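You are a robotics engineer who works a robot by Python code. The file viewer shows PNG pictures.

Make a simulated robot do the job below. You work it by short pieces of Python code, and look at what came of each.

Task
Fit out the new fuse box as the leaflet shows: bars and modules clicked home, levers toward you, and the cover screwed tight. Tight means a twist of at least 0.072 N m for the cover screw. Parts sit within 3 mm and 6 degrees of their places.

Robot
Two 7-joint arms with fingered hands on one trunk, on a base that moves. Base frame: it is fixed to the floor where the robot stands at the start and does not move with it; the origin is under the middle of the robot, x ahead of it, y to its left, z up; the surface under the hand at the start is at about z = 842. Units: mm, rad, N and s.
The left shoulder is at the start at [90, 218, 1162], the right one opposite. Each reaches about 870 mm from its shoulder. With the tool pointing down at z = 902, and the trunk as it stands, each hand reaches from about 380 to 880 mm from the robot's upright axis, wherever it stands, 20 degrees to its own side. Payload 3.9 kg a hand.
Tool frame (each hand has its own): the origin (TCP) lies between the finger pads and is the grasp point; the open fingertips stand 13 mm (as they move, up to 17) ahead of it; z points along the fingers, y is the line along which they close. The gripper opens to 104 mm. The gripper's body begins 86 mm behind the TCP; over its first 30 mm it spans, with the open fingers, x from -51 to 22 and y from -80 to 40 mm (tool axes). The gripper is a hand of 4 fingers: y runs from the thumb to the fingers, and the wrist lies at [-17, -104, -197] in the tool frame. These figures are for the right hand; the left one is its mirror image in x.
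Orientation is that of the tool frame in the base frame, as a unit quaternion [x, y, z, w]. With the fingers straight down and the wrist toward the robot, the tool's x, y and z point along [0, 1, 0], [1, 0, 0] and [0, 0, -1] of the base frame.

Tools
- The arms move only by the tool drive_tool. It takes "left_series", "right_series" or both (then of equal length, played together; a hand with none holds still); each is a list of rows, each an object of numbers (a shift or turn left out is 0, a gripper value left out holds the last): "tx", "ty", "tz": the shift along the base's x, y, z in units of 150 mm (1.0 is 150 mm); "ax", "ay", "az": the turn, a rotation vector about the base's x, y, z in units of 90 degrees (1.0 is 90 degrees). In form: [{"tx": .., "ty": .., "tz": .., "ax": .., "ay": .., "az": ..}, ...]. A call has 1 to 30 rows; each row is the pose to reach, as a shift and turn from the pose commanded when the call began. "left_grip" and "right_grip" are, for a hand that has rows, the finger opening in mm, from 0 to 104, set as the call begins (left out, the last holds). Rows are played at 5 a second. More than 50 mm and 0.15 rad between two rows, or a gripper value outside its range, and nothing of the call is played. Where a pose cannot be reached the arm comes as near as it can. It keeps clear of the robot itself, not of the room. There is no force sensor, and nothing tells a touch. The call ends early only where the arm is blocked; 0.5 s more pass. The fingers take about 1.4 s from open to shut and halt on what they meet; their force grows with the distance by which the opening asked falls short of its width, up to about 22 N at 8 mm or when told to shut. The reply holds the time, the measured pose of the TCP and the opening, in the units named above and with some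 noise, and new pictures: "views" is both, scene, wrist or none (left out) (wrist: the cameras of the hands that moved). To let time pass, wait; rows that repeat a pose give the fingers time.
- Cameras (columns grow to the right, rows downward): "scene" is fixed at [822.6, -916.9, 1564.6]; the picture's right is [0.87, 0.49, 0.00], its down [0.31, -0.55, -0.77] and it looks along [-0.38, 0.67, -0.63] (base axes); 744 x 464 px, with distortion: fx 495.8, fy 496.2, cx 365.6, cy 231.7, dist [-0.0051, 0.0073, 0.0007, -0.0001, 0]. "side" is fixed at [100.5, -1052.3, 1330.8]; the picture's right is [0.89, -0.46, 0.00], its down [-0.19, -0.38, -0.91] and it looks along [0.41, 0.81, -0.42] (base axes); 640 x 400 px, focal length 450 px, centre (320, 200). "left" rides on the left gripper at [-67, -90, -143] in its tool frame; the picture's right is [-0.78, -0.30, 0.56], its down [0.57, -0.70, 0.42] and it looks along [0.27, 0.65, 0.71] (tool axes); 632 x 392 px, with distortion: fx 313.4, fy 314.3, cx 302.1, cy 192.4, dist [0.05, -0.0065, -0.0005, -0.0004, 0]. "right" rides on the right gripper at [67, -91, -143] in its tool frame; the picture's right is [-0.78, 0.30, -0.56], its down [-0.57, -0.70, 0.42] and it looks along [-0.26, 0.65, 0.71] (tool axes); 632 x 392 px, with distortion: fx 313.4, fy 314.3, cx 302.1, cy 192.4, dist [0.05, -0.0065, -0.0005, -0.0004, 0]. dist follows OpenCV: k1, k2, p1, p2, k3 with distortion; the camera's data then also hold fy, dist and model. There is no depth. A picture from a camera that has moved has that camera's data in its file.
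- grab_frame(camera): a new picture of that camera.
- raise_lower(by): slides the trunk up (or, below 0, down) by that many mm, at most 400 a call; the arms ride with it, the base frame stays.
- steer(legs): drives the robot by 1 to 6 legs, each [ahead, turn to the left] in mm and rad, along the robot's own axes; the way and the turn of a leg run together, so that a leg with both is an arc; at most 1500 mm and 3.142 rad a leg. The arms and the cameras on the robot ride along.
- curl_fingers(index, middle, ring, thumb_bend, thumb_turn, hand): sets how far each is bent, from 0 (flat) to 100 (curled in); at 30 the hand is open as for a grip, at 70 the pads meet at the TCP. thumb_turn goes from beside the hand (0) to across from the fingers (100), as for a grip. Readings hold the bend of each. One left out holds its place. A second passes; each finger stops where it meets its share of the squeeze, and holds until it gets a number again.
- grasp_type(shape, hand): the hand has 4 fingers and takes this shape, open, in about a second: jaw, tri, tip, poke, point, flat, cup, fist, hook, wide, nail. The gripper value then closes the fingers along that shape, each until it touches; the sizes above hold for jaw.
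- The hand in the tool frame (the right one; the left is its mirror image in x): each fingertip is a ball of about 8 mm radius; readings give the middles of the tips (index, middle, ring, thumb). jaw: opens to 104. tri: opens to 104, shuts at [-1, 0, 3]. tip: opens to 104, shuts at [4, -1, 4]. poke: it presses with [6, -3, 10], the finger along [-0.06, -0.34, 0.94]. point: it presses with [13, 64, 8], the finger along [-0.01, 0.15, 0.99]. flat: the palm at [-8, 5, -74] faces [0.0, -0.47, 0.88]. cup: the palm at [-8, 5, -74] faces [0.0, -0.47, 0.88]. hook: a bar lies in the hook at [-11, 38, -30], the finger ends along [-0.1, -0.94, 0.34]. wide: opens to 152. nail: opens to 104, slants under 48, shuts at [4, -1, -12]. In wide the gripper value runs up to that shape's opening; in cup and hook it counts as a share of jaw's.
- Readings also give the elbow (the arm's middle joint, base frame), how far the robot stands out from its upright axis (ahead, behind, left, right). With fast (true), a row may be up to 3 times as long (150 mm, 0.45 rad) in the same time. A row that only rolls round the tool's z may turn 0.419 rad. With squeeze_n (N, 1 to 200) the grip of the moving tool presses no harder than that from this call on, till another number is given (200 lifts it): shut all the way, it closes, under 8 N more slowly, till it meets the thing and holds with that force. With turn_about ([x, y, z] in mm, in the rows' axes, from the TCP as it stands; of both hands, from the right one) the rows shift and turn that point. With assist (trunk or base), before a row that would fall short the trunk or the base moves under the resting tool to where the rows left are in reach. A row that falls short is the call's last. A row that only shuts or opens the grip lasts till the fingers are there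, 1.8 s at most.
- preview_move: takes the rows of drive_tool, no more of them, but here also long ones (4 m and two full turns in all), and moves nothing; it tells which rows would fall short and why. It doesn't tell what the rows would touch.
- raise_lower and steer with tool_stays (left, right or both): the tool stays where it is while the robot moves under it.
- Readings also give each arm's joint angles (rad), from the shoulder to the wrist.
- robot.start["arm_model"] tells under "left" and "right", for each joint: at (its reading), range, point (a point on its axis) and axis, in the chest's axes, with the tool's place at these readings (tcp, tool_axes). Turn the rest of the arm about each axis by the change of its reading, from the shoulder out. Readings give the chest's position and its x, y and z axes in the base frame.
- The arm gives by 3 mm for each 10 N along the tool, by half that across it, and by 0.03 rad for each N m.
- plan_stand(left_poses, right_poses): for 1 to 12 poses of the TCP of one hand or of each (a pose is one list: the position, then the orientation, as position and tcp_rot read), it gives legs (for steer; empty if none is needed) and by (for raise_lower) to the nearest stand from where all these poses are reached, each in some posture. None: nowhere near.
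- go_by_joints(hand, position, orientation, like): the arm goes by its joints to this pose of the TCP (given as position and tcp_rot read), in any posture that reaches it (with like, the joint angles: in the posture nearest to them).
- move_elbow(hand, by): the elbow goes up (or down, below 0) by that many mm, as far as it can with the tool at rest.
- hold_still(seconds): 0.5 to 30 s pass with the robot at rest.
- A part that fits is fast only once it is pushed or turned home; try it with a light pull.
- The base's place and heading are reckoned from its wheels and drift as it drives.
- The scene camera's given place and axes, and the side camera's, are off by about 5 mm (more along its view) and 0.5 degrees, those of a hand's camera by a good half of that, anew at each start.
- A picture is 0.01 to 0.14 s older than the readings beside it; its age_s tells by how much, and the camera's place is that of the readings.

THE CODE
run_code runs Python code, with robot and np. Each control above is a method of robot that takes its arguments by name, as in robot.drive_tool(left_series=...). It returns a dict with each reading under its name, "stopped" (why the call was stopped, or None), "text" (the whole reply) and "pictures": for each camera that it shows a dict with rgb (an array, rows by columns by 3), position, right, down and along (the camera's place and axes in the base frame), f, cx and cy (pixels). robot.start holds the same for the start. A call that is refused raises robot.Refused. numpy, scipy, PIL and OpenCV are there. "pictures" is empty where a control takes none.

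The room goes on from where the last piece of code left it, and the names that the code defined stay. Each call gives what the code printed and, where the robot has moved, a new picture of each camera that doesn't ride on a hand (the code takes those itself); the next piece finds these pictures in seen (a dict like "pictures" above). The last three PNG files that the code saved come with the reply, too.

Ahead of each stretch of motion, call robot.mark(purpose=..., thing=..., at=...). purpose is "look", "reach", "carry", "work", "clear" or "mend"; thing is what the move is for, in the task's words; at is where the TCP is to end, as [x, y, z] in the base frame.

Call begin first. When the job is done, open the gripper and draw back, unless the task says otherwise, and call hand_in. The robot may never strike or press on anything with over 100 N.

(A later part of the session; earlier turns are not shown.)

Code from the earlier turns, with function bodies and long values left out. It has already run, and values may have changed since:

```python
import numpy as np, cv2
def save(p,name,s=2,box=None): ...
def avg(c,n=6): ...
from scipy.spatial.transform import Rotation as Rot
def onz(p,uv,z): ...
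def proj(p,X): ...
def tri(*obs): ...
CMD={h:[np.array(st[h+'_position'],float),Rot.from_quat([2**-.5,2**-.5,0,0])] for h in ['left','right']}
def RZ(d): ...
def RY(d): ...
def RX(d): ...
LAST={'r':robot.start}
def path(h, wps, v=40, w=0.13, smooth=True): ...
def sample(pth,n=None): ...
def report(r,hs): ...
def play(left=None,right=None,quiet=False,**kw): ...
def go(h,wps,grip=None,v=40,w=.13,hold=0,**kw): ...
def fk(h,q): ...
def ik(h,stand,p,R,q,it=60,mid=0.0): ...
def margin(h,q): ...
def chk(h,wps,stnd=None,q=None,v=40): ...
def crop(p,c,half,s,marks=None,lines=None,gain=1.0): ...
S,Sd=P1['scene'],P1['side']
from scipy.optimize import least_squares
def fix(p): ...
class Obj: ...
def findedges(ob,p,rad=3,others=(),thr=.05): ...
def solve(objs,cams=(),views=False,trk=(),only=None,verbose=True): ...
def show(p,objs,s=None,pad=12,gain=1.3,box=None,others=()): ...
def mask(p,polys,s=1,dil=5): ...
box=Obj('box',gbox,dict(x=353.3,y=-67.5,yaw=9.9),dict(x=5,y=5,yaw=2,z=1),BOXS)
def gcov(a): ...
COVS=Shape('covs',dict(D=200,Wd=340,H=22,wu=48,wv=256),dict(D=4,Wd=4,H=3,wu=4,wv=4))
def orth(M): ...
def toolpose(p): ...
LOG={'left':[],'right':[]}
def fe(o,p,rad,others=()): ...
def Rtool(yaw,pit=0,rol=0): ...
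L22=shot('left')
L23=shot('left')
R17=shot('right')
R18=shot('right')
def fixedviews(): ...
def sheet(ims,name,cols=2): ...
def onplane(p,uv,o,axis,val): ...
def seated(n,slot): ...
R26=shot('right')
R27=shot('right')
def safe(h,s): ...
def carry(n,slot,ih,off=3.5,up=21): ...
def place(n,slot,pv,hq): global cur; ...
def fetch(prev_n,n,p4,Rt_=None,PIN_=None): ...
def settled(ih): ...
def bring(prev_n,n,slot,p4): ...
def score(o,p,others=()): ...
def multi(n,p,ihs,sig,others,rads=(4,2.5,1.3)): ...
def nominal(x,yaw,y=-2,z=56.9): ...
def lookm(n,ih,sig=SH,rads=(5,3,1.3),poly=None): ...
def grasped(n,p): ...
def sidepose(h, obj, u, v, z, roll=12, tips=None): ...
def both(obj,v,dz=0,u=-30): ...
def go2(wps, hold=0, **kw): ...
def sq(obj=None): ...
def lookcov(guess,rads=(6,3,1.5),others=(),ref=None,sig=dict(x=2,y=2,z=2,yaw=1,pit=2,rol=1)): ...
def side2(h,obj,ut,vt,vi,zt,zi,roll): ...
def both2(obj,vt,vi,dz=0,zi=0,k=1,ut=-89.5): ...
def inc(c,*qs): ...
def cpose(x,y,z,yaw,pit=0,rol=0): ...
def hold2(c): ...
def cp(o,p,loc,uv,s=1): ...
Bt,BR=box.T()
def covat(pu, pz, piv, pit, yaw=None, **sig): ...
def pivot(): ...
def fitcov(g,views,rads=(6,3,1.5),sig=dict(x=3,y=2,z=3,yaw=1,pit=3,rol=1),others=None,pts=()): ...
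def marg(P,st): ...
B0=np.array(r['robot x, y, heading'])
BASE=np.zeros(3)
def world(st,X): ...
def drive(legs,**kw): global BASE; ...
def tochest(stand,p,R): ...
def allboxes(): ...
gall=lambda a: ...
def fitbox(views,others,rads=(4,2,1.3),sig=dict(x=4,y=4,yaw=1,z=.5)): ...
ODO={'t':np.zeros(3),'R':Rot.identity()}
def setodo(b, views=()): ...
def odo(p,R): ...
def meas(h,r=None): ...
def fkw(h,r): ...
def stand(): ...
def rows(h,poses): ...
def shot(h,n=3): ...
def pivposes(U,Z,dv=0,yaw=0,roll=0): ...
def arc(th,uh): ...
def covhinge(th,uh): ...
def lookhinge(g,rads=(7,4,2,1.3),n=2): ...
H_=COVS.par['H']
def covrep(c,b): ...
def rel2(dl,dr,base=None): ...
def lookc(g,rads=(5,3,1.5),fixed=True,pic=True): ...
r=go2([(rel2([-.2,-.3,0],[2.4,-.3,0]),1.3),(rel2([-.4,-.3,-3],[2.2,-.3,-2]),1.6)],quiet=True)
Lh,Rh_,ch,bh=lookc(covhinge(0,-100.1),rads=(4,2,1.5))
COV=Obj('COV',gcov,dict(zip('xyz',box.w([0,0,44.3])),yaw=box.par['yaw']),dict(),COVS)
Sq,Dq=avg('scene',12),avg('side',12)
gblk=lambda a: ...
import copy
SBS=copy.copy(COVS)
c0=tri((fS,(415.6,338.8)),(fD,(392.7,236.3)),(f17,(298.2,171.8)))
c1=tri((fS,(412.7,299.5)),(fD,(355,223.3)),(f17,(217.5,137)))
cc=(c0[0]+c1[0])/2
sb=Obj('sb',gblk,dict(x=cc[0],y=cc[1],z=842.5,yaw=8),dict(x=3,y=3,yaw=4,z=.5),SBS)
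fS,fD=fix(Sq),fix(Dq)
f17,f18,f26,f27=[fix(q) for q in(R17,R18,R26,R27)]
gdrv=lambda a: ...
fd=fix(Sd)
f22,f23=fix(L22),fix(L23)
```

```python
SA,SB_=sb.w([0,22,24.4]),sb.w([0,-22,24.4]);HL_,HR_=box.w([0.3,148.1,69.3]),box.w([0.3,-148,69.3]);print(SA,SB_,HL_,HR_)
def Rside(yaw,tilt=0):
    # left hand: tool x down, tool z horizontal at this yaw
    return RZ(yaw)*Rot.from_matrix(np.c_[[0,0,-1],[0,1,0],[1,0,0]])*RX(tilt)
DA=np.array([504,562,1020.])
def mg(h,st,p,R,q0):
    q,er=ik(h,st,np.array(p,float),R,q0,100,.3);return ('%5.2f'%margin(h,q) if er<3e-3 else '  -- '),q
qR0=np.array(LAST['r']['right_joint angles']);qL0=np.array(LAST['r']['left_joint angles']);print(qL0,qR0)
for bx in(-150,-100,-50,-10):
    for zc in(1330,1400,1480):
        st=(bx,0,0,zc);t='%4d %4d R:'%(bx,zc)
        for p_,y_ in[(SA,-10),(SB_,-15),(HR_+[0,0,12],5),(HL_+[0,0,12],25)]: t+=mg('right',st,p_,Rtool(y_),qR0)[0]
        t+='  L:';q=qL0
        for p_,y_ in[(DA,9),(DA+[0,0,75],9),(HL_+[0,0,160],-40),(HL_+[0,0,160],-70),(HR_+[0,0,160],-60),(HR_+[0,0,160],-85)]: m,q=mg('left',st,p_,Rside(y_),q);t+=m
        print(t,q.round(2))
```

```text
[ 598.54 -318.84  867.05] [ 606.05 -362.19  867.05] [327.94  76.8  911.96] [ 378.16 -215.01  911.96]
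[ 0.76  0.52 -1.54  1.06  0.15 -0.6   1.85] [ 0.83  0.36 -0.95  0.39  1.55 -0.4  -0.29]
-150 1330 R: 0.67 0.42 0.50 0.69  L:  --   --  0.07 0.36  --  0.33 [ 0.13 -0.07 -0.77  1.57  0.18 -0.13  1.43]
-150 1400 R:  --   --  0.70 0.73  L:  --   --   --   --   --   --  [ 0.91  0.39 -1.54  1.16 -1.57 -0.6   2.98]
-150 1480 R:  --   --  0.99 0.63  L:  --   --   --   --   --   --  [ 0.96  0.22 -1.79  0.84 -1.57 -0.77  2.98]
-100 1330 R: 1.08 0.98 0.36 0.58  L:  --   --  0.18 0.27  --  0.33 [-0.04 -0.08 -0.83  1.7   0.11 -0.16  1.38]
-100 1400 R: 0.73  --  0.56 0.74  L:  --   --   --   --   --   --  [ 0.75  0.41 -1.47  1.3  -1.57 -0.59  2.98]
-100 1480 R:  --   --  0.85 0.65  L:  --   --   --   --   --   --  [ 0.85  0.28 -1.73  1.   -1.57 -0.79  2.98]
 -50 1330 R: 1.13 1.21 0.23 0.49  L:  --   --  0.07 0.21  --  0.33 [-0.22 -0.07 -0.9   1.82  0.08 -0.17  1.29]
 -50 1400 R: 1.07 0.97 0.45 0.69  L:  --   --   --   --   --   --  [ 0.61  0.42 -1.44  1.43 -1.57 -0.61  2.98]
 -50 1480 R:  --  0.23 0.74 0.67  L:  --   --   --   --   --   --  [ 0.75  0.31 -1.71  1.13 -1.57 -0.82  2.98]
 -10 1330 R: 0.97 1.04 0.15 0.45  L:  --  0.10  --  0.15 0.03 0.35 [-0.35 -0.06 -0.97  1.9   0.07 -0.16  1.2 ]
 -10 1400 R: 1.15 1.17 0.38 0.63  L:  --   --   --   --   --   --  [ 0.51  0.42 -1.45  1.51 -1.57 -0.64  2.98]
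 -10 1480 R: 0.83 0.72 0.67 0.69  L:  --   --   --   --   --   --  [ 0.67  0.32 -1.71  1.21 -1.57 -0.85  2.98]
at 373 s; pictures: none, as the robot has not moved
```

```python
rng=np.random.default_rng(0)
def Rslant(yaw,dn):
    # left hand: closing axis level; tool z at this yaw and dn degrees below level
    return RZ(yaw)*RY(dn)*Rot.from_matrix(np.c_[[0,0,-1],[0,1,0],[1,0,0]])
def multiik(h,st,p,R,n=10):
    out=[]
    seeds=[np.array(s) for s in([.5,.6,-.8,1.5,.3,-.8,1.5],[.5,.6,-.8,1.5,.3,.8,1.5],[.5,.6,-.3,1.5,-1.5,-.8,1.5],[.5,.6,-.3,1.5,1.5,.8,-1.5],[.3,.3,0,1.5,0,.6,0],[.3,.3,0,1.5,0,-.6,0],[.3,.3,0,1.5,2,-.6,-2],[.3,.3,0,1.5,-2,.6,2],[.3,.3,0,1.5,-2,-.6,2])]
    for s in seeds:
        q,er=ik(h,st,np.array(p,float),R,s,80,.3)
        if er<3e-3: out.append((margin(h,q),q))
    return sorted(out,key=lambda x:-x[0])
for zc in(1330,1480):
  for dn in(0,25,50):
    print('chest',zc,'down',dn)
    for nm,p_,y_ in[('rack',DA,9),('rack -81',DA,-81),('left',HL_+[0,0,160],-50),('right',HR_+[0,0,160],-75)]:
        o=multiik('left',(-10,0,0,zc),p_,Rslant(y_,dn));neg=[x for x in o if x[1][5]<0][:1];pos=[x for x in o if x[1][5]>=0][:1]
        print('   ',nm,[(round(float(m),2),q.round(1).tolist()) for m,q in neg+pos])
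```

```text
chest 1330 down 0
    rack [(0.07, [0.2, -0.3, 0.9, 1.7, 0.2, -0.0, 1.0]), (0.68, [-0.3, 0.4, 0.3, 1.8, 2.1, 0.6, -0.1])]
    rack -81 []
    left [(0.08, [-1.1, 0.2, -0.7, 2.4, 0.2, 0.2, 1.1])]
    right [(0.17, [-0.6, -0.2, -1.0, 1.8, -0.4, -0.0, 1.5]), (0.47, [0.2, 0.3, -1.1, 2.0, 2.2, 0.6, -0.4])]
chest 1330 down 25
    rack [(0.4, [-0.1, -0.0, 0.4, 1.8, -0.6, -0.6, 2.0])]
    rack -81 [(0.47, [0.4, 0.9, 0.4, 0.6, 1.8, -1.5, -0.3]), (0.4, [0.6, 1.2, -1.6, 0.4, 0.6, 1.4, 2.2])]
    left [(0.06, [-1.0, 0.4, -0.7, 2.4, -1.2, -0.4, 2.3])]
    right [(0.43, [-0.1, 0.0, -1.1, 1.9, -0.8, -0.8, 2.0]), (0.06, [0.2, 0.2, -1.0, 2.1, 2.8, 1.0, -1.2])]
chest 1330 down 50
    rack [(0.68, [-0.0, 0.3, 0.3, 1.8, -0.4, -1.2, 1.8])]
    rack -81 [(0.82, [0.0, 1.0, 0.3, 1.2, 1.7, -1.2, -0.2]), (0.88, [0.4, 1.6, -1.2, 1.1, 0.2, 0.9, 2.1])]
    left []
    right [(0.36, [0.2, -0.0, -1.2, 1.9, -0.5, -1.4, 1.8]), (0.16, [-0.1, -0.2, -0.9, 2.1, 2.7, 1.3, -1.9])]
chest 1480 down 0
    rack [(0.21, [0.4, -0.2, 1.5, 1.2, 1.9, -0.6, -0.9]), (0.81, [-0.1, 0.4, -0.0, 1.2, 1.5, 0.7, 0.6])]
    rack -81 []
    left [(0.22, [-0.9, -0.1, -0.2, 1.9, 2.3, -0.6, -0.9]), (0.53, [-0.6, 0.5, -0.8, 2.0, 0.9, 0.7, 0.7])]
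    right [(0.17, [-0.4, -0.2, -0.6, 1.5, 2.1, -0.4, -1.0]), (0.49, [-0.1, 0.1, -1.1, 1.5, 1.2, 0.4, 0.3])]
chest 1480 down 25
    rack [(0.11, [0.3, -0.3, 1.1, 1.3, -0.5, -0.0, 1.3]), (0.42, [-0.2, 0.4, 0.3, 1.5, 2.4, 0.6, -0.6])]
    rack -81 []
    left [(0.19, [-0.5, 0.8, -0.8, 2.3, 2.0, 0.7, -0.4])]
    right [(0.36, [-0.3, -0.0, -0.9, 1.4, -1.4, -0.3, 2.6]), (0.39, [0.2, 0.3, -1.1, 1.8, 2.5, 0.7, -0.8])]
chest 1480 down 50
    rack [(0.54, [-0.0, 0.1, 0.3, 1.4, -0.6, -0.8, 2.0]), (0.04, [-0.0, 0.1, 0.6, 1.6, 2.8, 0.8, -1.7])]
    rack -81 [(0.46, [0.4, 0.8, 0.3, 0.5, 1.6, -1.2, -0.7]), (0.29, [0.6, 1.0, -2.1, 0.3, 0.9, 1.1, 1.9])]
    left [(0.35, [-0.7, 0.4, -0.8, 2.2, -1.0, -0.8, 2.1]), (0.08, [-0.4, 0.8, -0.7, 2.4, 2.6, 1.1, -1.1])]
    right [(0.4, [0.0, 0.0, -1.2, 1.6, -0.7, -1.0, 1.9]), (0.18, [-0.1, -0.0, -0.9, 1.8, 2.7, 1.0, -1.7])]
at 373 s; pictures: none, as the robot has not moved
```

```python
FW=275
RS=Rtool(-5);pSh=np.array([SA[0]-FW-4,SA[1],903.])
pre=np.array([504,562,1008.])+Rside(9).apply([0,0,-115]);print(pre)
o=multiik('left',stand(),pre-[FW,0,0],Rside(9));print([(round(float(m),2),q.round(2).tolist()) for m,q in o[:6]])
o2=multiik('left',(-10,0,0,1483),[512,563,1008],Rside(9));print([(round(float(m),2),q.round(2).tolist()) for m,q in o2[:3]])
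pL_=CMD['left'][0]+BR@[0,14,0];pR_=CMD['right'][0]+BR@[0,-15,0]
wR=[(pR_+BR@[-2,-14,10],None,12),(pSh+[8,14,6],RS,22),(pSh,RS,12)]
print(pR_,pSh);q=chk('right',[(pR_,None)]+wR)
```

```text
[ 390.42  544.01 1008.  ]
[(0.75, [-0.4, 0.45, -0.1, 1.45, 1.5, 0.86, 0.74]), (0.61, [-0.39, 0.21, 0.13, 1.44, 1.18, 0.67, 0.81]), (0.59, [-0.38, 0.19, 0.15, 1.44, 1.15, 0.65, 0.82]), (0.53, [-0.37, 0.13, 0.22, 1.43, 1.04, 0.61, 0.86]), (0.32, [-0.26, -0.08, 0.46, 1.36, 0.54, 0.51, 1.14]), (0.23, [-0.18, -0.17, 0.62, 1.3, 0.23, 0.51, 1.34])]
[(0.81, [-0.03, 0.41, -0.05, 1.11, 1.48, 0.77, 0.72]), (0.64, [-0.01, 0.24, 0.2, 1.09, 1.16, 0.64, 0.78]), (0.62, [-0.0, 0.22, 0.24, 1.08, 1.11, 0.62, 0.8])]
[ 402.86 -258.51  910.74] [ 319.54 -318.84  903.  ]
  miss [ 403.   -263.44  914.23] 0.011 [ 0.84  0.37 -0.88  0.36  1.59 -0.45 -0.42]
  miss [ 403.24 -272.05  920.32] 0.005 [ 0.84  0.39 -0.85  0.36  1.59 -0.47 -0.44]
  miss [ 386.87 -279.61  918.2 ] 4.906 [ 2.95  0.21  0.05  0.05  2.61 -1.99 -2.98]
  miss [ 369.26 -287.1   915.47] 4.551 [ 2.95 -0.38 -0.16  0.05  2.84 -1.99 -2.98]
  miss [ 351.64 -294.59  912.74] 4.905 [ 2.95  0.04  0.2   0.05  2.84 -1.99 -2.98]
  miss [ 334.03 -302.08  910.01] 4.74 [ 2.95 -0.   -0.27  0.05  2.84 -1.99 -2.98]
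  miss [ 324.45 -310.25  906.68] 4.727 [ 2.95 -0.29  0.17  0.05  2.84 -1.99 -2.98]
  miss [ 319.54 -318.84  903.  ] 4.924 [ 2.95  0.34 -0.1   0.05  2.82 -1.99 -2.98]
right min margin 0.02 q [ 2.95  0.34 -0.1   0.05  2.82 -1.99 -2.98] elbow [-184. -134. 1800.]
at 373 s; pictures: none, as the robot has not moved
```

```python
P1=rel2([-1.5,6.5,0],[-1.5,-6.5,0]);P2=rel2([-3,13,4],[-4,-13,4]);P3=rel2([-12,22,30],[-22,-22,14])
sL=[P1['left'],P2['left'],P3['left'],(P3['left'][0]+[-14,10,26],P3['left'][1])];sR=[P1['right'],P2['right'],P3['right'],(P3['right'][0]+[-16,-8,2],P3['right'][1])]
tx=robot.preview_move(left_series=rows('left',sL),right_series=rows('right',sR))['text'];print(tx[:300])
if 'would fall short' not in tx:
    robot.mark(purpose='clear',thing='cover',at=sR[-1][0].tolist())
    r=play(left=sL,right=sR)
    robot.mark(purpose='reach',thing='cover screw',at=SA.tolist())
    r=go('right',[(pSh,RS,16)],grip=20)
    print(r['right_fingertips'])
    Sq,Dq=fixedviews();c_=fitcov(COV.par,[Sq,Dq],rads=(2,1.5));print('cover in box',box.loc(c_.T()[0]),c_.par['yaw']-box.par['yaw'])
```

```text
every row is in reach
left fingertips at the last pose, as now bent (base frame): [[359.0, 141.0, 963.0], [364.0, 164.0, 960.0], [294.0, 181.0, 1015.0], [248.0, 134.0, 965.0]]
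right fingertips at the last pose, as now bent (base frame): [[414.0, -253.0, 925.0], [367.0, -293.0, 971.0], [367.0, -313.0
left pos [308.55 141.27 967.5 ] err [ 1.05 -1.38  1.36] roterr deg [ 0.08  0.03 -0.14] grip 101.3 q [ 0.78  0.79 -1.54  1.47  0.16 -0.72  1.86] elbow [ -13.9  384.4 1339.2]
right pos [ 366.72 -277.12  930.  ] err [0.36 0.02 3.26] roterr deg [-0.06  0.15 -0.22] grip 101.9 q [ 0.63  0.7  -1.05  0.98  1.18 -0.37  0.23] elbow [ -23.2 -364.7 1308.5]
t 374.9 stopped None
right pos [ 319.92 -319.19  905.1 ] err [ 0.37 -0.36  2.1 ] roterr deg [-0.02 -0.49  0.1 ] grip 20.1 q [ 0.33  0.64 -0.79  1.11  0.23 -0.52  0.91] elbow [ -94.6 -369.5 1258.6]
t 377.0 stopped None
[[8.3, 8.8, 2.2], [-11.1, -3.6, -47.9], [-29.5, -6.5, -56.1], [1.3, -14.3, 1.4]]
cov x=353.26 y=-68.78 z=887.04 yaw=9.55 pit=-0.29 rol=-0.07 rms 0.15
cover in box [ 0.56  0.34 44.38] -0.21315189288842973
at 377 s; pictures: scene, side
```

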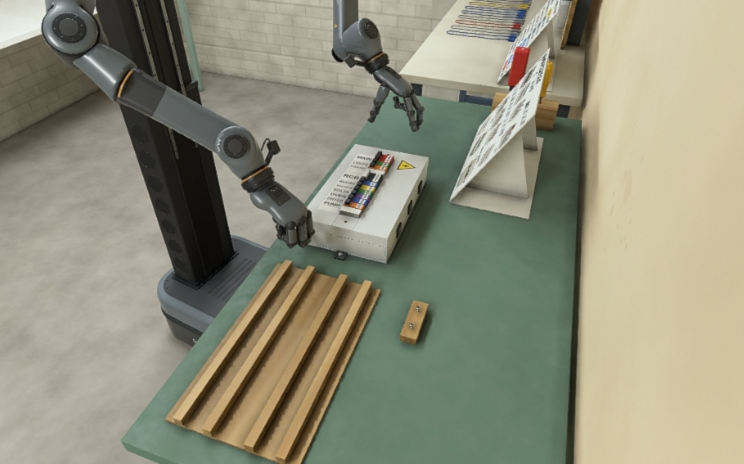

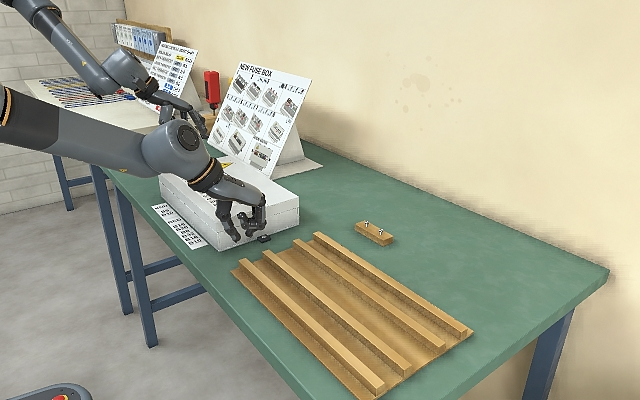

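```python
qT=np.array([-0.4,0.45,-0.1,1.45,1.5,0.86,0.74]);q0=np.array(LAST['r']['left_joint angles'])
for k in np.linspace(0,1,9):
    p_,R_,ps,_=fk('left',q0+(qT-q0)*k);st=stand();W=world(st,p_);Rw=Rot.from_euler('z',st[2])*Rot.from_matrix(orth(R_))
    print(W.round(),(W+Rw.apply([[0,70,10],[0,-70,10],[-67,-90,-143],[51,0,-60]])).round().tolist(),'elbow',world(st,ps[3]).round())
```

```text
[305. 141. 967.] [[374.0, 151.0, 958.0], [236.0, 128.0, 958.0], [223.0, 83.0, 1119.0], [295.0, 200.0, 1019.0]] elbow [ -14.  384. 1340.]
[278.  89. 958.] [[346.0, 93.0, 939.0], [208.0, 76.0, 960.0], [214.0, 80.0, 1128.0], [274.0, 161.0, 991.0]] elbow [ -39.  382. 1310.]
[269.  56. 972.] [[336.0, 56.0, 950.0], [200.0, 42.0, 980.0], [209.0, 97.0, 1138.0], [263.0, 134.0, 982.0]] elbow [ -69.  379. 1284.]
[277.  55. 997.] [[345.0, 56.0, 978.0], [209.0, 36.0, 1006.0], [203.0, 133.0, 1143.0], [263.0, 131.0, 984.0]] elbow [-103.  375. 1262.]
[ 293.   94. 1021.] [[362.0, 105.0, 1007.0], [230.0, 64.0, 1029.0], [189.0, 185.0, 1139.0], [267.0, 161.0, 990.0]] elbow [-141.  371. 1245.]
[ 302.  174. 1034.] [[366.0, 202.0, 1025.0], [248.0, 129.0, 1042.0], [163.0, 246.0, 1127.0], [263.0, 227.0, 991.0]] elbow [-181.  366. 1233.]
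[ 284.  287. 1033.] [[335.0, 335.0, 1027.0], [249.0, 226.0, 1040.0], [120.0, 311.0, 1108.0], [234.0, 321.0, 982.0]] elbow [-223.  359. 1227.]
[ 225.  417. 1021.] [[253.0, 481.0, 1017.0], [215.0, 347.0, 1026.0], [62.0, 374.0, 1090.0], [167.0, 429.0, 969.0]] elbow [-266.  351. 1227.]
[ 116.  542. 1009.] [[115.0, 613.0, 1009.0], [137.0, 475.0, 1009.0], [-11.0, 432.0, 1076.0], [57.0, 533.0, 958.0]] elbow [-310.  341. 1234.]
at 377 s; pictures: none, as the robot has not moved
```

```python
st=stand()
def fkW(h,q):
    p_,R_,ps,_=fk(h,q);return world(st,p_),Rot.from_euler('z',st[2])*Rot.from_matrix(orth(R_))
def qfor(P,wr,qs):
    f=lambda a:np.r_[(fkW('left',np.r_[a,wr])[0]-P),3*(a-qs)]
    return np.r_[least_squares(f,qs).x,wr]
for P,wr in[([235,320,1020],[.55,-.3,1.5]),([235,320,1020],[.4,-.45,1.6])]:
    qm=qfor(np.array(P,float),wr,(q0[:4]*.4+qT[:4]*.6));pm,Rm_=fkW('left',qm);print(qm.round(2),pm.round(),np.degrees((Rm_*CMD['left'][1].inv()).as_rotvec()).round(),np.degrees((Rside(9)*Rm_.inv()).as_rotvec()).round())
    print([fkW('left',qm+(qT-qm)*k)[0].round().tolist() for k in np.linspace(0,1,6)])
    chk('left',[(pm,Rm_)])
```

```text
[-0.18  0.91 -0.44  1.73  0.55 -0.3   1.5 ] [ 235.  320. 1020.] [-41.  -5.  27.] [ -8. -45.  66.]
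[[235.0, 320.0, 1020.0], [245.0, 325.0, 1034.0], [247.0, 357.0, 1046.0], [232.0, 413.0, 1049.0], [190.0, 480.0, 1037.0], [116.0, 542.0, 1009.0]]
left min margin 0.84 q [-0.11  1.04 -0.61  1.67  0.22 -0.17  1.96] elbow [-221.  463. 1321.]
[-0.17  0.91 -0.45  1.77  0.4  -0.45  1.6 ] [ 235.  320. 1020.] [-34.  -3.  29.] [-10. -51.  63.]
[[235.0, 320.0, 1020.0], [243.0, 314.0, 1029.0], [248.0, 340.0, 1043.0], [236.0, 397.0, 1050.0], [195.0, 471.0, 1039.0], [116.0, 542.0, 1009.0]]
left min margin 0.78 q [-0.08  1.08 -0.65  1.73  0.19 -0.34  2.  ] elbow [-213.  469. 1330.]
at 377 s; pictures: none, as the robot has not moved
```

```python
qm=qfor(np.array([235,320,1020.]),[.55,-.3,1.5],(q0[:4]*.4+qT[:4]*.6));pm,Rm_=fkW('left',qm)
goal=pre-[FW,0,0];w=[(pm,Rm_,40,.13)]
A,Bp=pm,goal
for k in np.linspace(0,1,7)[1:-1]: w.append((A+(Bp-A)*k,fkW('left',qm+(qT-qm)*k)[1],40,.13))
w.append((goal,Rside(9),25,.1));s=sample(path('left',w));print(len(s))
tx=robot.preview_move(left_series=rows('left',s))['text'];print(tx)
robot.mark(purpose='reach',thing='power driver',at=pre.tolist())
if 'would fall short' not in tx: r=play(left=s,left_grip=78)
else:
    r=go('left',[(pm,Rm_,36,.12)],grip=78)
    Qi=ODO['R'].inv();r=robot.go_by_joints(hand='left',position=Qi.apply(goal-ODO['t']).tolist(),orientation=(Qi*Rside(9)).as_quat().tolist(),like=qT.tolist());LAST['r']=r;CMD['left']=[goal.copy(),Rside(9)];report(r,['left'])
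print(r['left_fingertips'],r['right_fingertips'],r['right_grip_width'],r['right_bend'],r['chest position'])
```

```text
20
every row is in reach
left fingertips at the last pose, as now bent (base frame): [[106.0, 603.0, 1020.0], [107.0, 605.0, 997.0], [61.0, 529.0, 978.0], [124.0, 486.0, 1008.0]]
left pos [ 117.68  541.1  1008.8 ] err [ 2.26 -2.91  0.8 ] roterr deg [ 0.15  0.17 -0.36] grip 78.6 q [-0.2  -0.15  0.58  1.32  0.28  0.52  1.31] elbow [-248.4  193.9 1194.6]
t 381.9 stopped None
[[-11.3, 46.5, 4.2], [10.9, 47.0, 4.4], [29.7, -7.1, -53.7], [-0.4, -48.9, 2.8]] [[7.6, 17.0, 4.4], [-11.4, -4.7, -46.2], [-30.5, -7.5, -53.8], [-0.7, -18.7, 3.3]] 20.5 [63.0, 93.0, 95.0, 62.0, 100.0] [-285.0, -0.7, 1483.1]
at 382 s; pictures: scene, side
```

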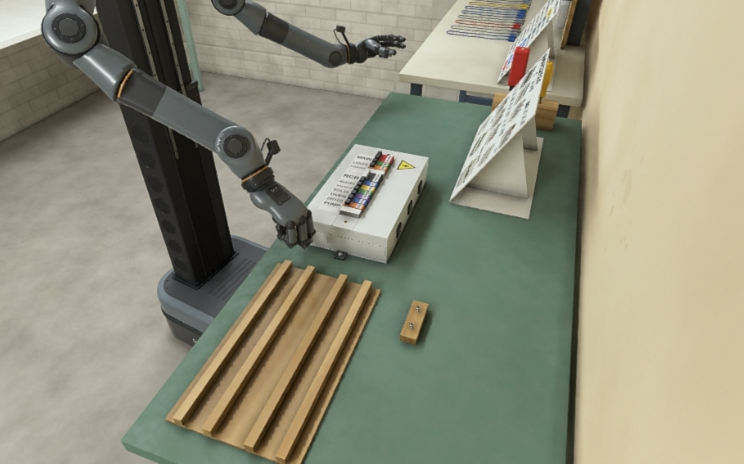

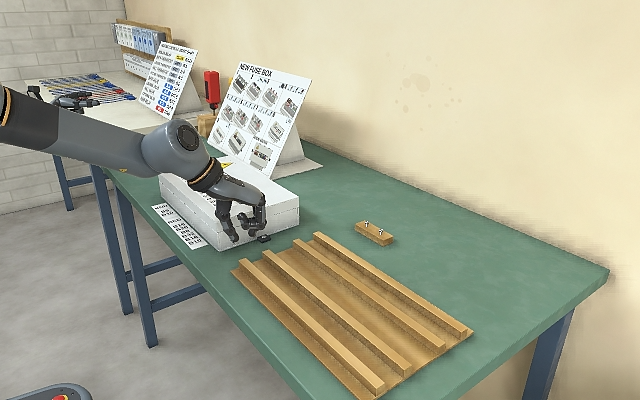

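```python
Ld0=shot('left',4)
def drive(legs,**kw):
    global BASE
    b0=np.array(LAST['r']['robot x, y, heading']);r=robot.steer(legs=legs,**kw);LAST['r']=r;b1=np.array(r['robot x, y, heading'])
    Q=Rot.from_euler('z',b1[2]-b0[2]);T0=odo([b0[0],b0[1],0],Q)[0];T1=odo([b1[0],b1[1],0],Q)[0]
    if 'tool_stays' not in kw:
        for h in CMD: CMD[h]=[Q.apply(CMD[h][0]-T0)+T1,Q*CMD[h][1]]
    BASE=b1-B0
    for h in LOG: LOG[h].clear()
    print(r['stopped'],b0,b1,r['chest position'],r['chest axes'][0]);return r
robot.mark(purpose='reach',thing='cover screw',at=(SA+[0,0,36]).tolist())
r=drive([[FW,0]]);report(r,CMD)
Rs1=shot('right',4);Ld1=shot('left',4);print(Rs1['raw'],Ld1['raw'])
sheet([crop(Rs1,(316,196),(316,196),2,marks=[SA,SB_]),crop(Ld1,(316,196),(316,196),2)],'a.png',cols=1);save(Ld0,'b.png',2)
```

```text
None [-285.2     0.7     0.01] [-11.6   -0.6    0.01] [-10.5, 1.6, 1482.9] [0.9999, 0.0108, -0.0004]
left pos [ 391.69  542.57 1007.8 ] err [ 5.95 -1.2  -0.2 ] roterr deg [ 0.16  0.09 -0.53] grip 78.6 q [-0.2  -0.15  0.58  1.31  0.28  0.52  1.31] elbow [  26.8  198.6 1195.7]
right pos [ 596.73 -316.73  904.2 ] err [1.69 1.11 1.2 ] roterr deg [ 0.25  0.07 -0.24] grip 20.5 q [ 0.34  0.64 -0.8   1.11  0.24 -0.53  0.9 ] elbow [ 182.9 -370.1 1262.4]
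t 384.4 stopped None
[[ 0.43  0.27  0.71]
 [ 1.69  1.11  1.2 ]
 [-0.63  2.37  2.01]
 [ 1.06  0.69  0.95]] [[ 6.72 -2.76  0.28]
 [ 5.95 -1.2  -0.2 ]
 [-1.11 -1.66 -0.03]
 [ 6.33 -1.98  0.04]]
at 384 s; pictures: scene, side, a.png, b.png
```

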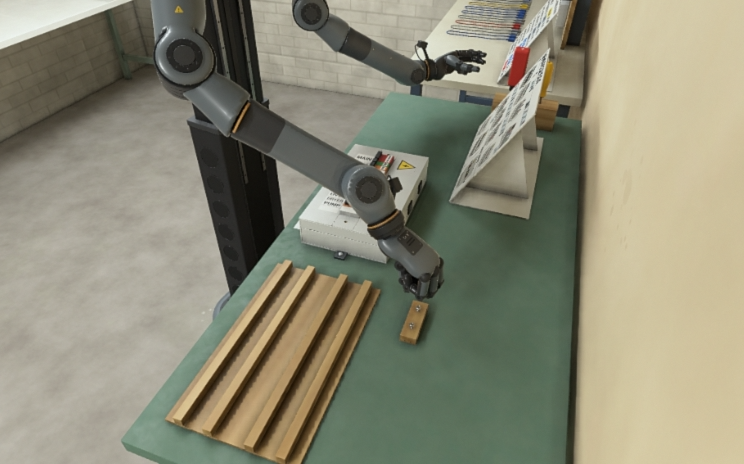

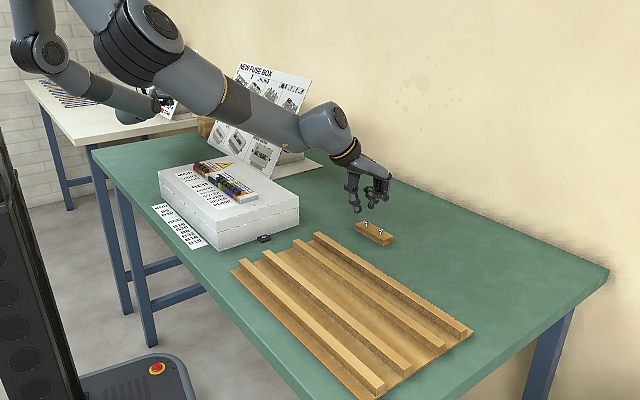

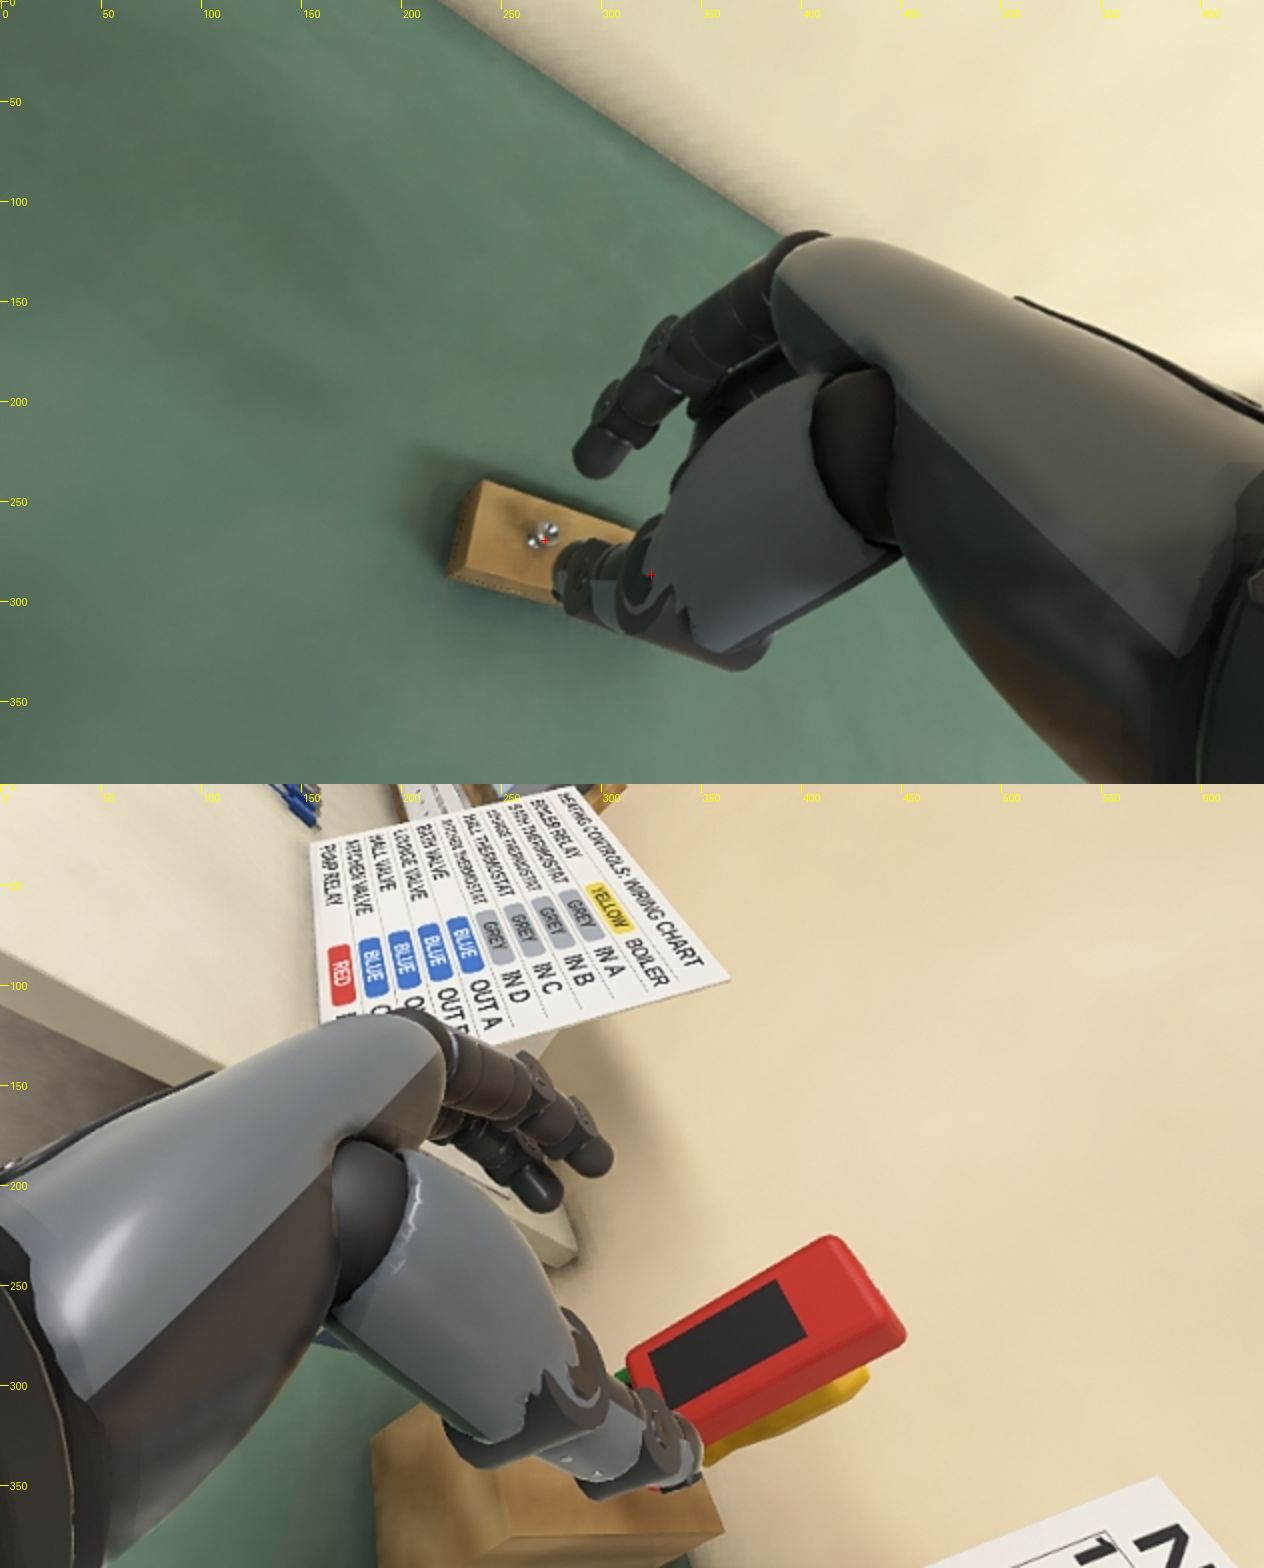

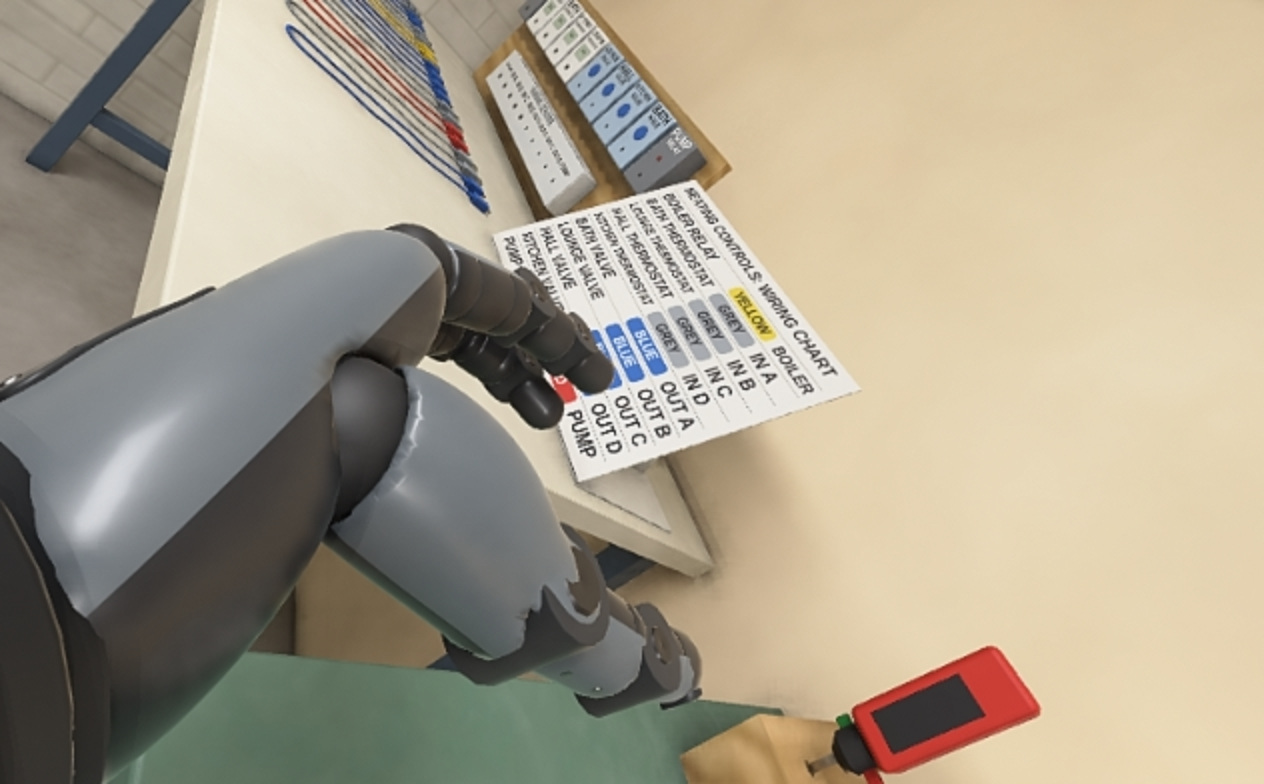

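```python
HR_20=[(570,455),(595,400),(655,320),(790,228),(880,235),(1264,400),(1264,784),(1080,784),(900,560),(775,640),(740,675),(560,610),(552,560),(580,535),(625,540),(665,500),(690,420),(650,445),(600,482)]
mask(Rs1,[HR_20],2,5)
def fitblk(p,g=None):
    b=Obj('b',gblk,dict(g or sb.par),dict(x=4,y=4,yaw=.7,z=.8),SBS);sv=SBS.sig;SBS.sig={}
    for rad in(6,3,1.3): findedges(b,p,rad,[]);rr=solve([b],verbose=False)
    SBS.sig=sv;print(b,b.sd,'rms %.2f'%np.sqrt(np.mean(rr.fun**2)));return b
b1=fitblk(Rs1);print(sb)
sheet([show(Rs1,[b1],s=7,box=(215,220,325,310)),crop(Rs1,(271,267),(14,14),26)],'a.png')
print(LAST['r']['robot x, y, heading'],BASE,ODO['t'])
```

```text
b x=605.55 y=-339.54 z=842.53 yaw=9.87 {'x': 0.33, 'y': 0.22, 'yaw': 0.26, 'z': 0.63} rms 0.21
sb x=602.30 y=-340.51 z=842.65 yaw=9.82
[-11.6, -0.6, 0.014] [-13.9   -2.3    0.02] [ 2.25 -1.45  0.  ]
at 384 s; pictures: a.png
```

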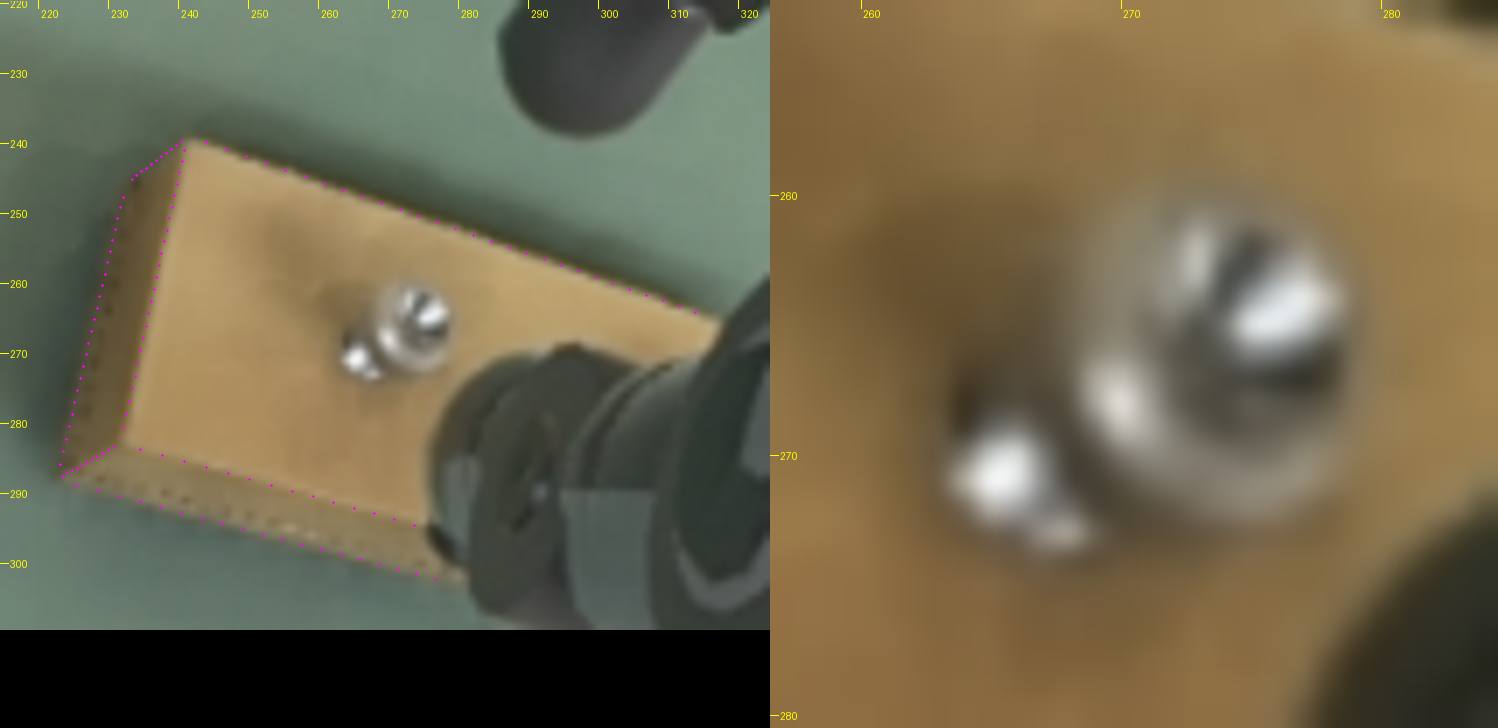

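```python
f=fix(Rs1)
for z in(15,18,20,21,22,23,24,25,26): print(z,proj(f,b1.w([0,22,z]))[0])
print('dia',np.linalg.norm(onplane(Rs1,(270.3,260.8),b1,2,22.5)-onplane(Rs1,(277,271.5),b1,2,22.5)))
def shiftodo(t):
    t=np.array(t,float);ODO['t']=ODO['t']+t
    for h in CMD: CMD[h][0]=CMD[h][0]+t;LOG[h][:]=[(a+t,e_) for a,e_ in LOG[h]]
CMD['right'][0]=Rs1['tp']*1.0;CMD['right'][0][2]=903.5;CMD['left'][0]=Ld1['tp']*1.0
dT=np.r_[(sb.T()[0]-b1.T()[0])[:2],0];shiftodo(dT);Ld1['position']=Ld1['position']+dT;Ld1['tp']=Ld1['tp']+dT
PS=np.array([3.6,-.8,3.9]);RS=CMD['right'][1]
pg=sb.w([0,22,22.9])-RS.apply(PS);print(pg,CMD['right'][0])
robot.mark(purpose='reach',thing='cover screw',at=pg.tolist())
r=go('right',[(pg+[0,0,14],None,9),(pg+[0,0,5],None,4.5),(pg+[0,0,1],None,2)],quiet=True)
Rs2=shot('right',4);mask(Rs2,[HR_20],2,5);b2=fitblk(Rs2);print(Rs2['raw'],Rs2['tips'])
p_,R_=toolpose(Rs2);print('pinch centre in block',b2.loc(p_+R_.apply(PS)),'tips',b2.loc(p_+R_.apply(Rs2['tips'][[0,3]])))
sheet([show(Rs2,[b2],s=7,box=(235,190,345,290))],'a.png')
```

```text
15 [267.3  269.46]
18 [269.41 268.33]
20 [270.84 267.57]
21 [271.57 267.18]
22 [272.29 266.8 ]
23 [273.02 266.41]
24 [273.76 266.01]
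25 [274.5  265.62]
26 [275.25 265.22]
dia 8.41852482033725
[ 599.05 -322.49  869.45] [ 592.85 -318.13  903.5 ]
b x=602.15 y=-340.31 z=842.54 yaw=9.87 {'x': 0.38, 'y': 0.22, 'yaw': 0.29, 'z': 0.6} rms 0.19
[[-1.8  -0.56  0.82]
 [-1.49  0.76  0.45]
 [-2.5   1.12  0.92]
 [-1.31 -0.16  0.34]] [[  7.6  17.    4.4]
 [-11.4  -4.7 -46.2]
 [-30.5  -7.5 -53.8]
 [ -0.7 -18.7   3.3]]
pinch centre in block [-1.18 21.86 24.36] tips [[ 17.05  21.17  23.83]
 [-19.58  22.29  24.99]]
at 386 s; pictures: scene, side, a.png
```

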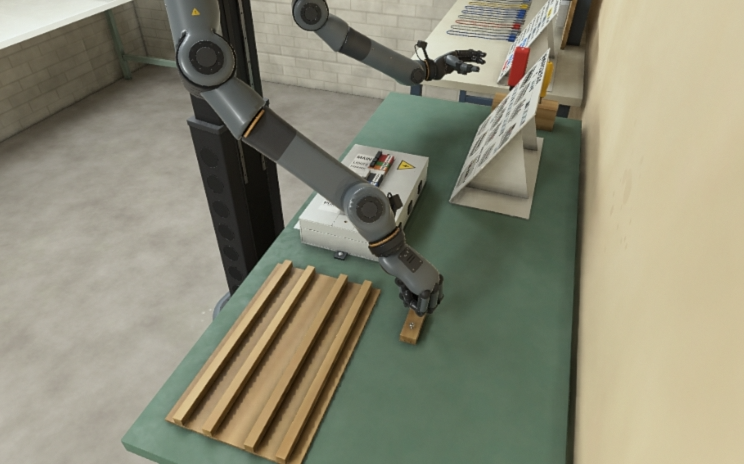

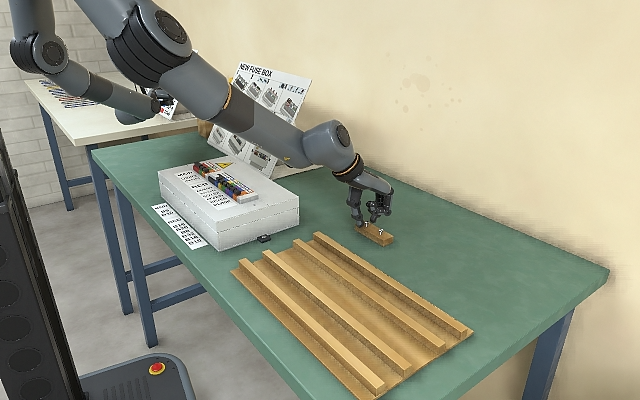

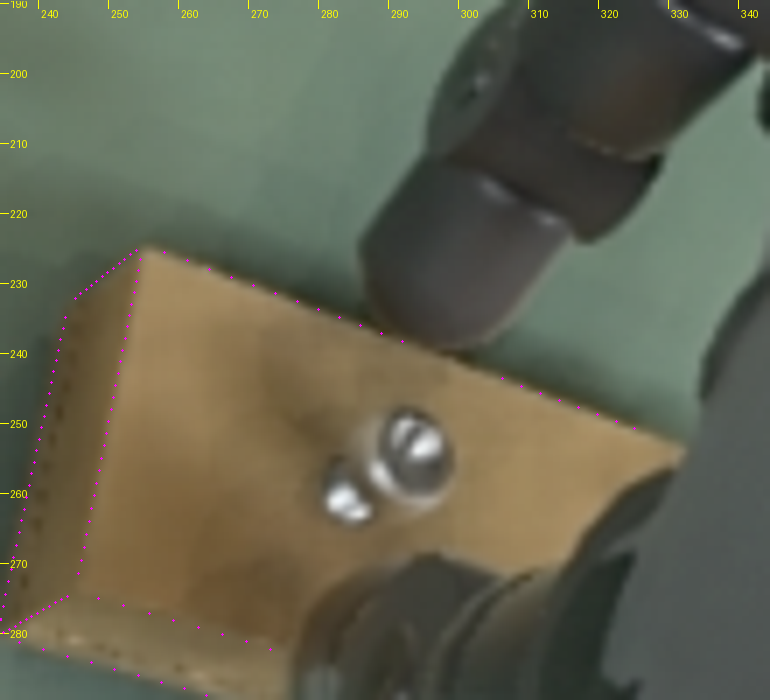

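```python
Bs=sb.T()[1]
r=go('right',[(CMD['right'][0]+Bs@[1.1,.1,-1.1],None)],quiet=True)
r=go('right',[(CMD['right'][0],None)],grip=0,squeeze_n=8,quiet=True);print(r['right_grip_width'],r['right_fingertips'][0],r['right_fingertips'][3],r['right_bend'])
Rs3=shot('right',4);mask(Rs3,[HR_20],2,5);b3=fitblk(Rs3);p_,R_=toolpose(Rs3);print('tips',b3.loc(p_+R_.apply(Rs3['tips'][[0,3]])))
sheet([crop(Rs3,(292,255),(40,40),10,gain=1.4)],'a.png')
```

```text
3.3 [7.0, 6.2, 3.8] [-2.3, -9.2, 2.0] [70.0, 96.0, 98.0, 68.0, 100.0]
b x=602.16 y=-340.23 z=842.43 yaw=9.88 {'x': 0.39, 'y': 0.24, 'yaw': 0.31, 'z': 0.63} rms 0.24
tips [[ 8.25 23.99 24.26]
 [-9.01 18.92 26.03]]
at 388 s; pictures: scene, side, a.png
```

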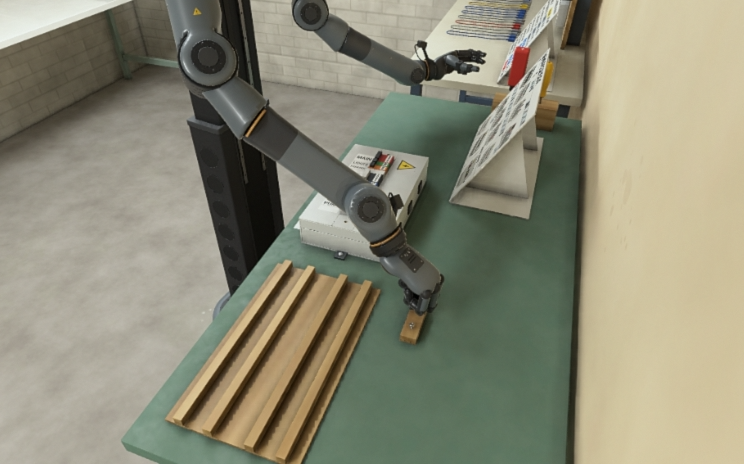

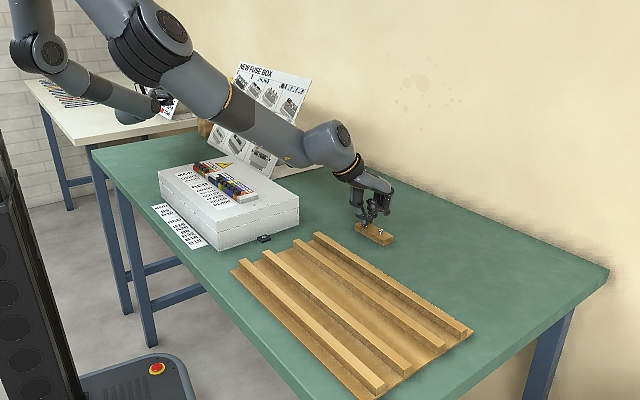

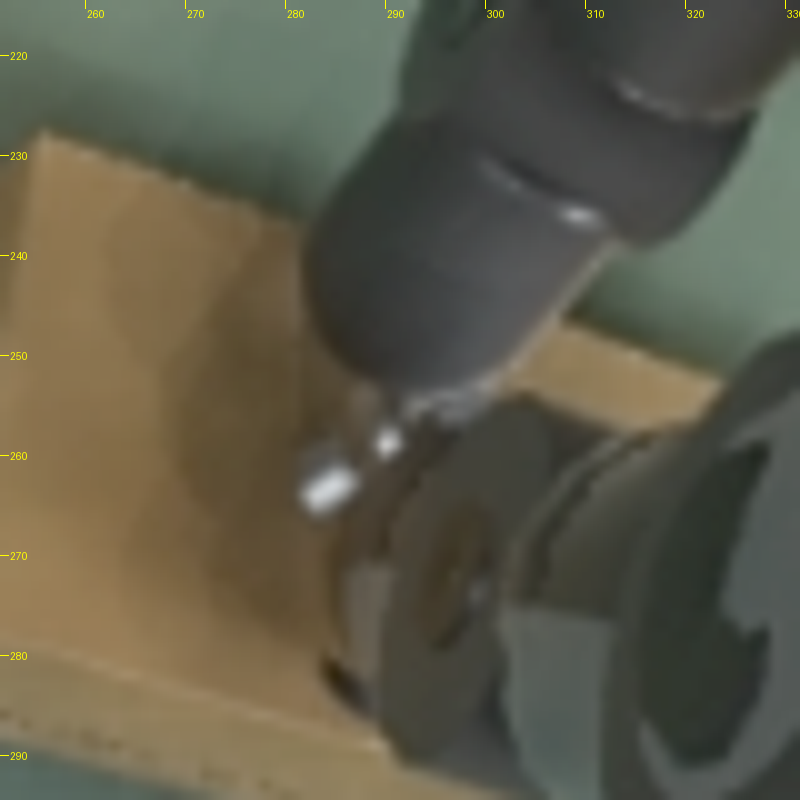

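```python
robot.mark(purpose='carry',thing='cover screw',at=(HL_+[0,0,12]).tolist())
r=go('right',[(CMD['right'][0]+[0,0,5],None,2.5)],quiet=True);print(r['right_grip_width'],r['right_fingertips'][0],r['right_fingertips'][3],r['right_bend'])
Rs4=shot('right',4);mask(Rs4,[HR_20],2,5);b4=fitblk(Rs4);p_,R_=toolpose(Rs4);print('tips',b4.loc(p_+R_.apply(Rs4['tips'][[0,3]])))
Dq=avg('side',6)
sheet([crop(Rs3,(288,260),(26,26),14,gain=1.5),crop(Rs4,(288,260),(26,26),14,gain=1.5),crop(Dq,(368,220),(18,18),18,gain=1.2)],'a.png')
```

```text
0.1 [8.0, 1.6, 3.5] [-1.4, -7.0, 2.0] [71.0, 100.0, 100.0, 71.0, 100.0]
b x=602.17 y=-340.10 z=842.23 yaw=9.78 {'x': 0.36, 'y': 0.24, 'yaw': 0.37, 'z': 0.63} rms 0.27
tips [[ 4.59 25.29 28.73]
 [-6.11 18.36 30.2 ]]
at 390 s; pictures: scene, side, a.png
```

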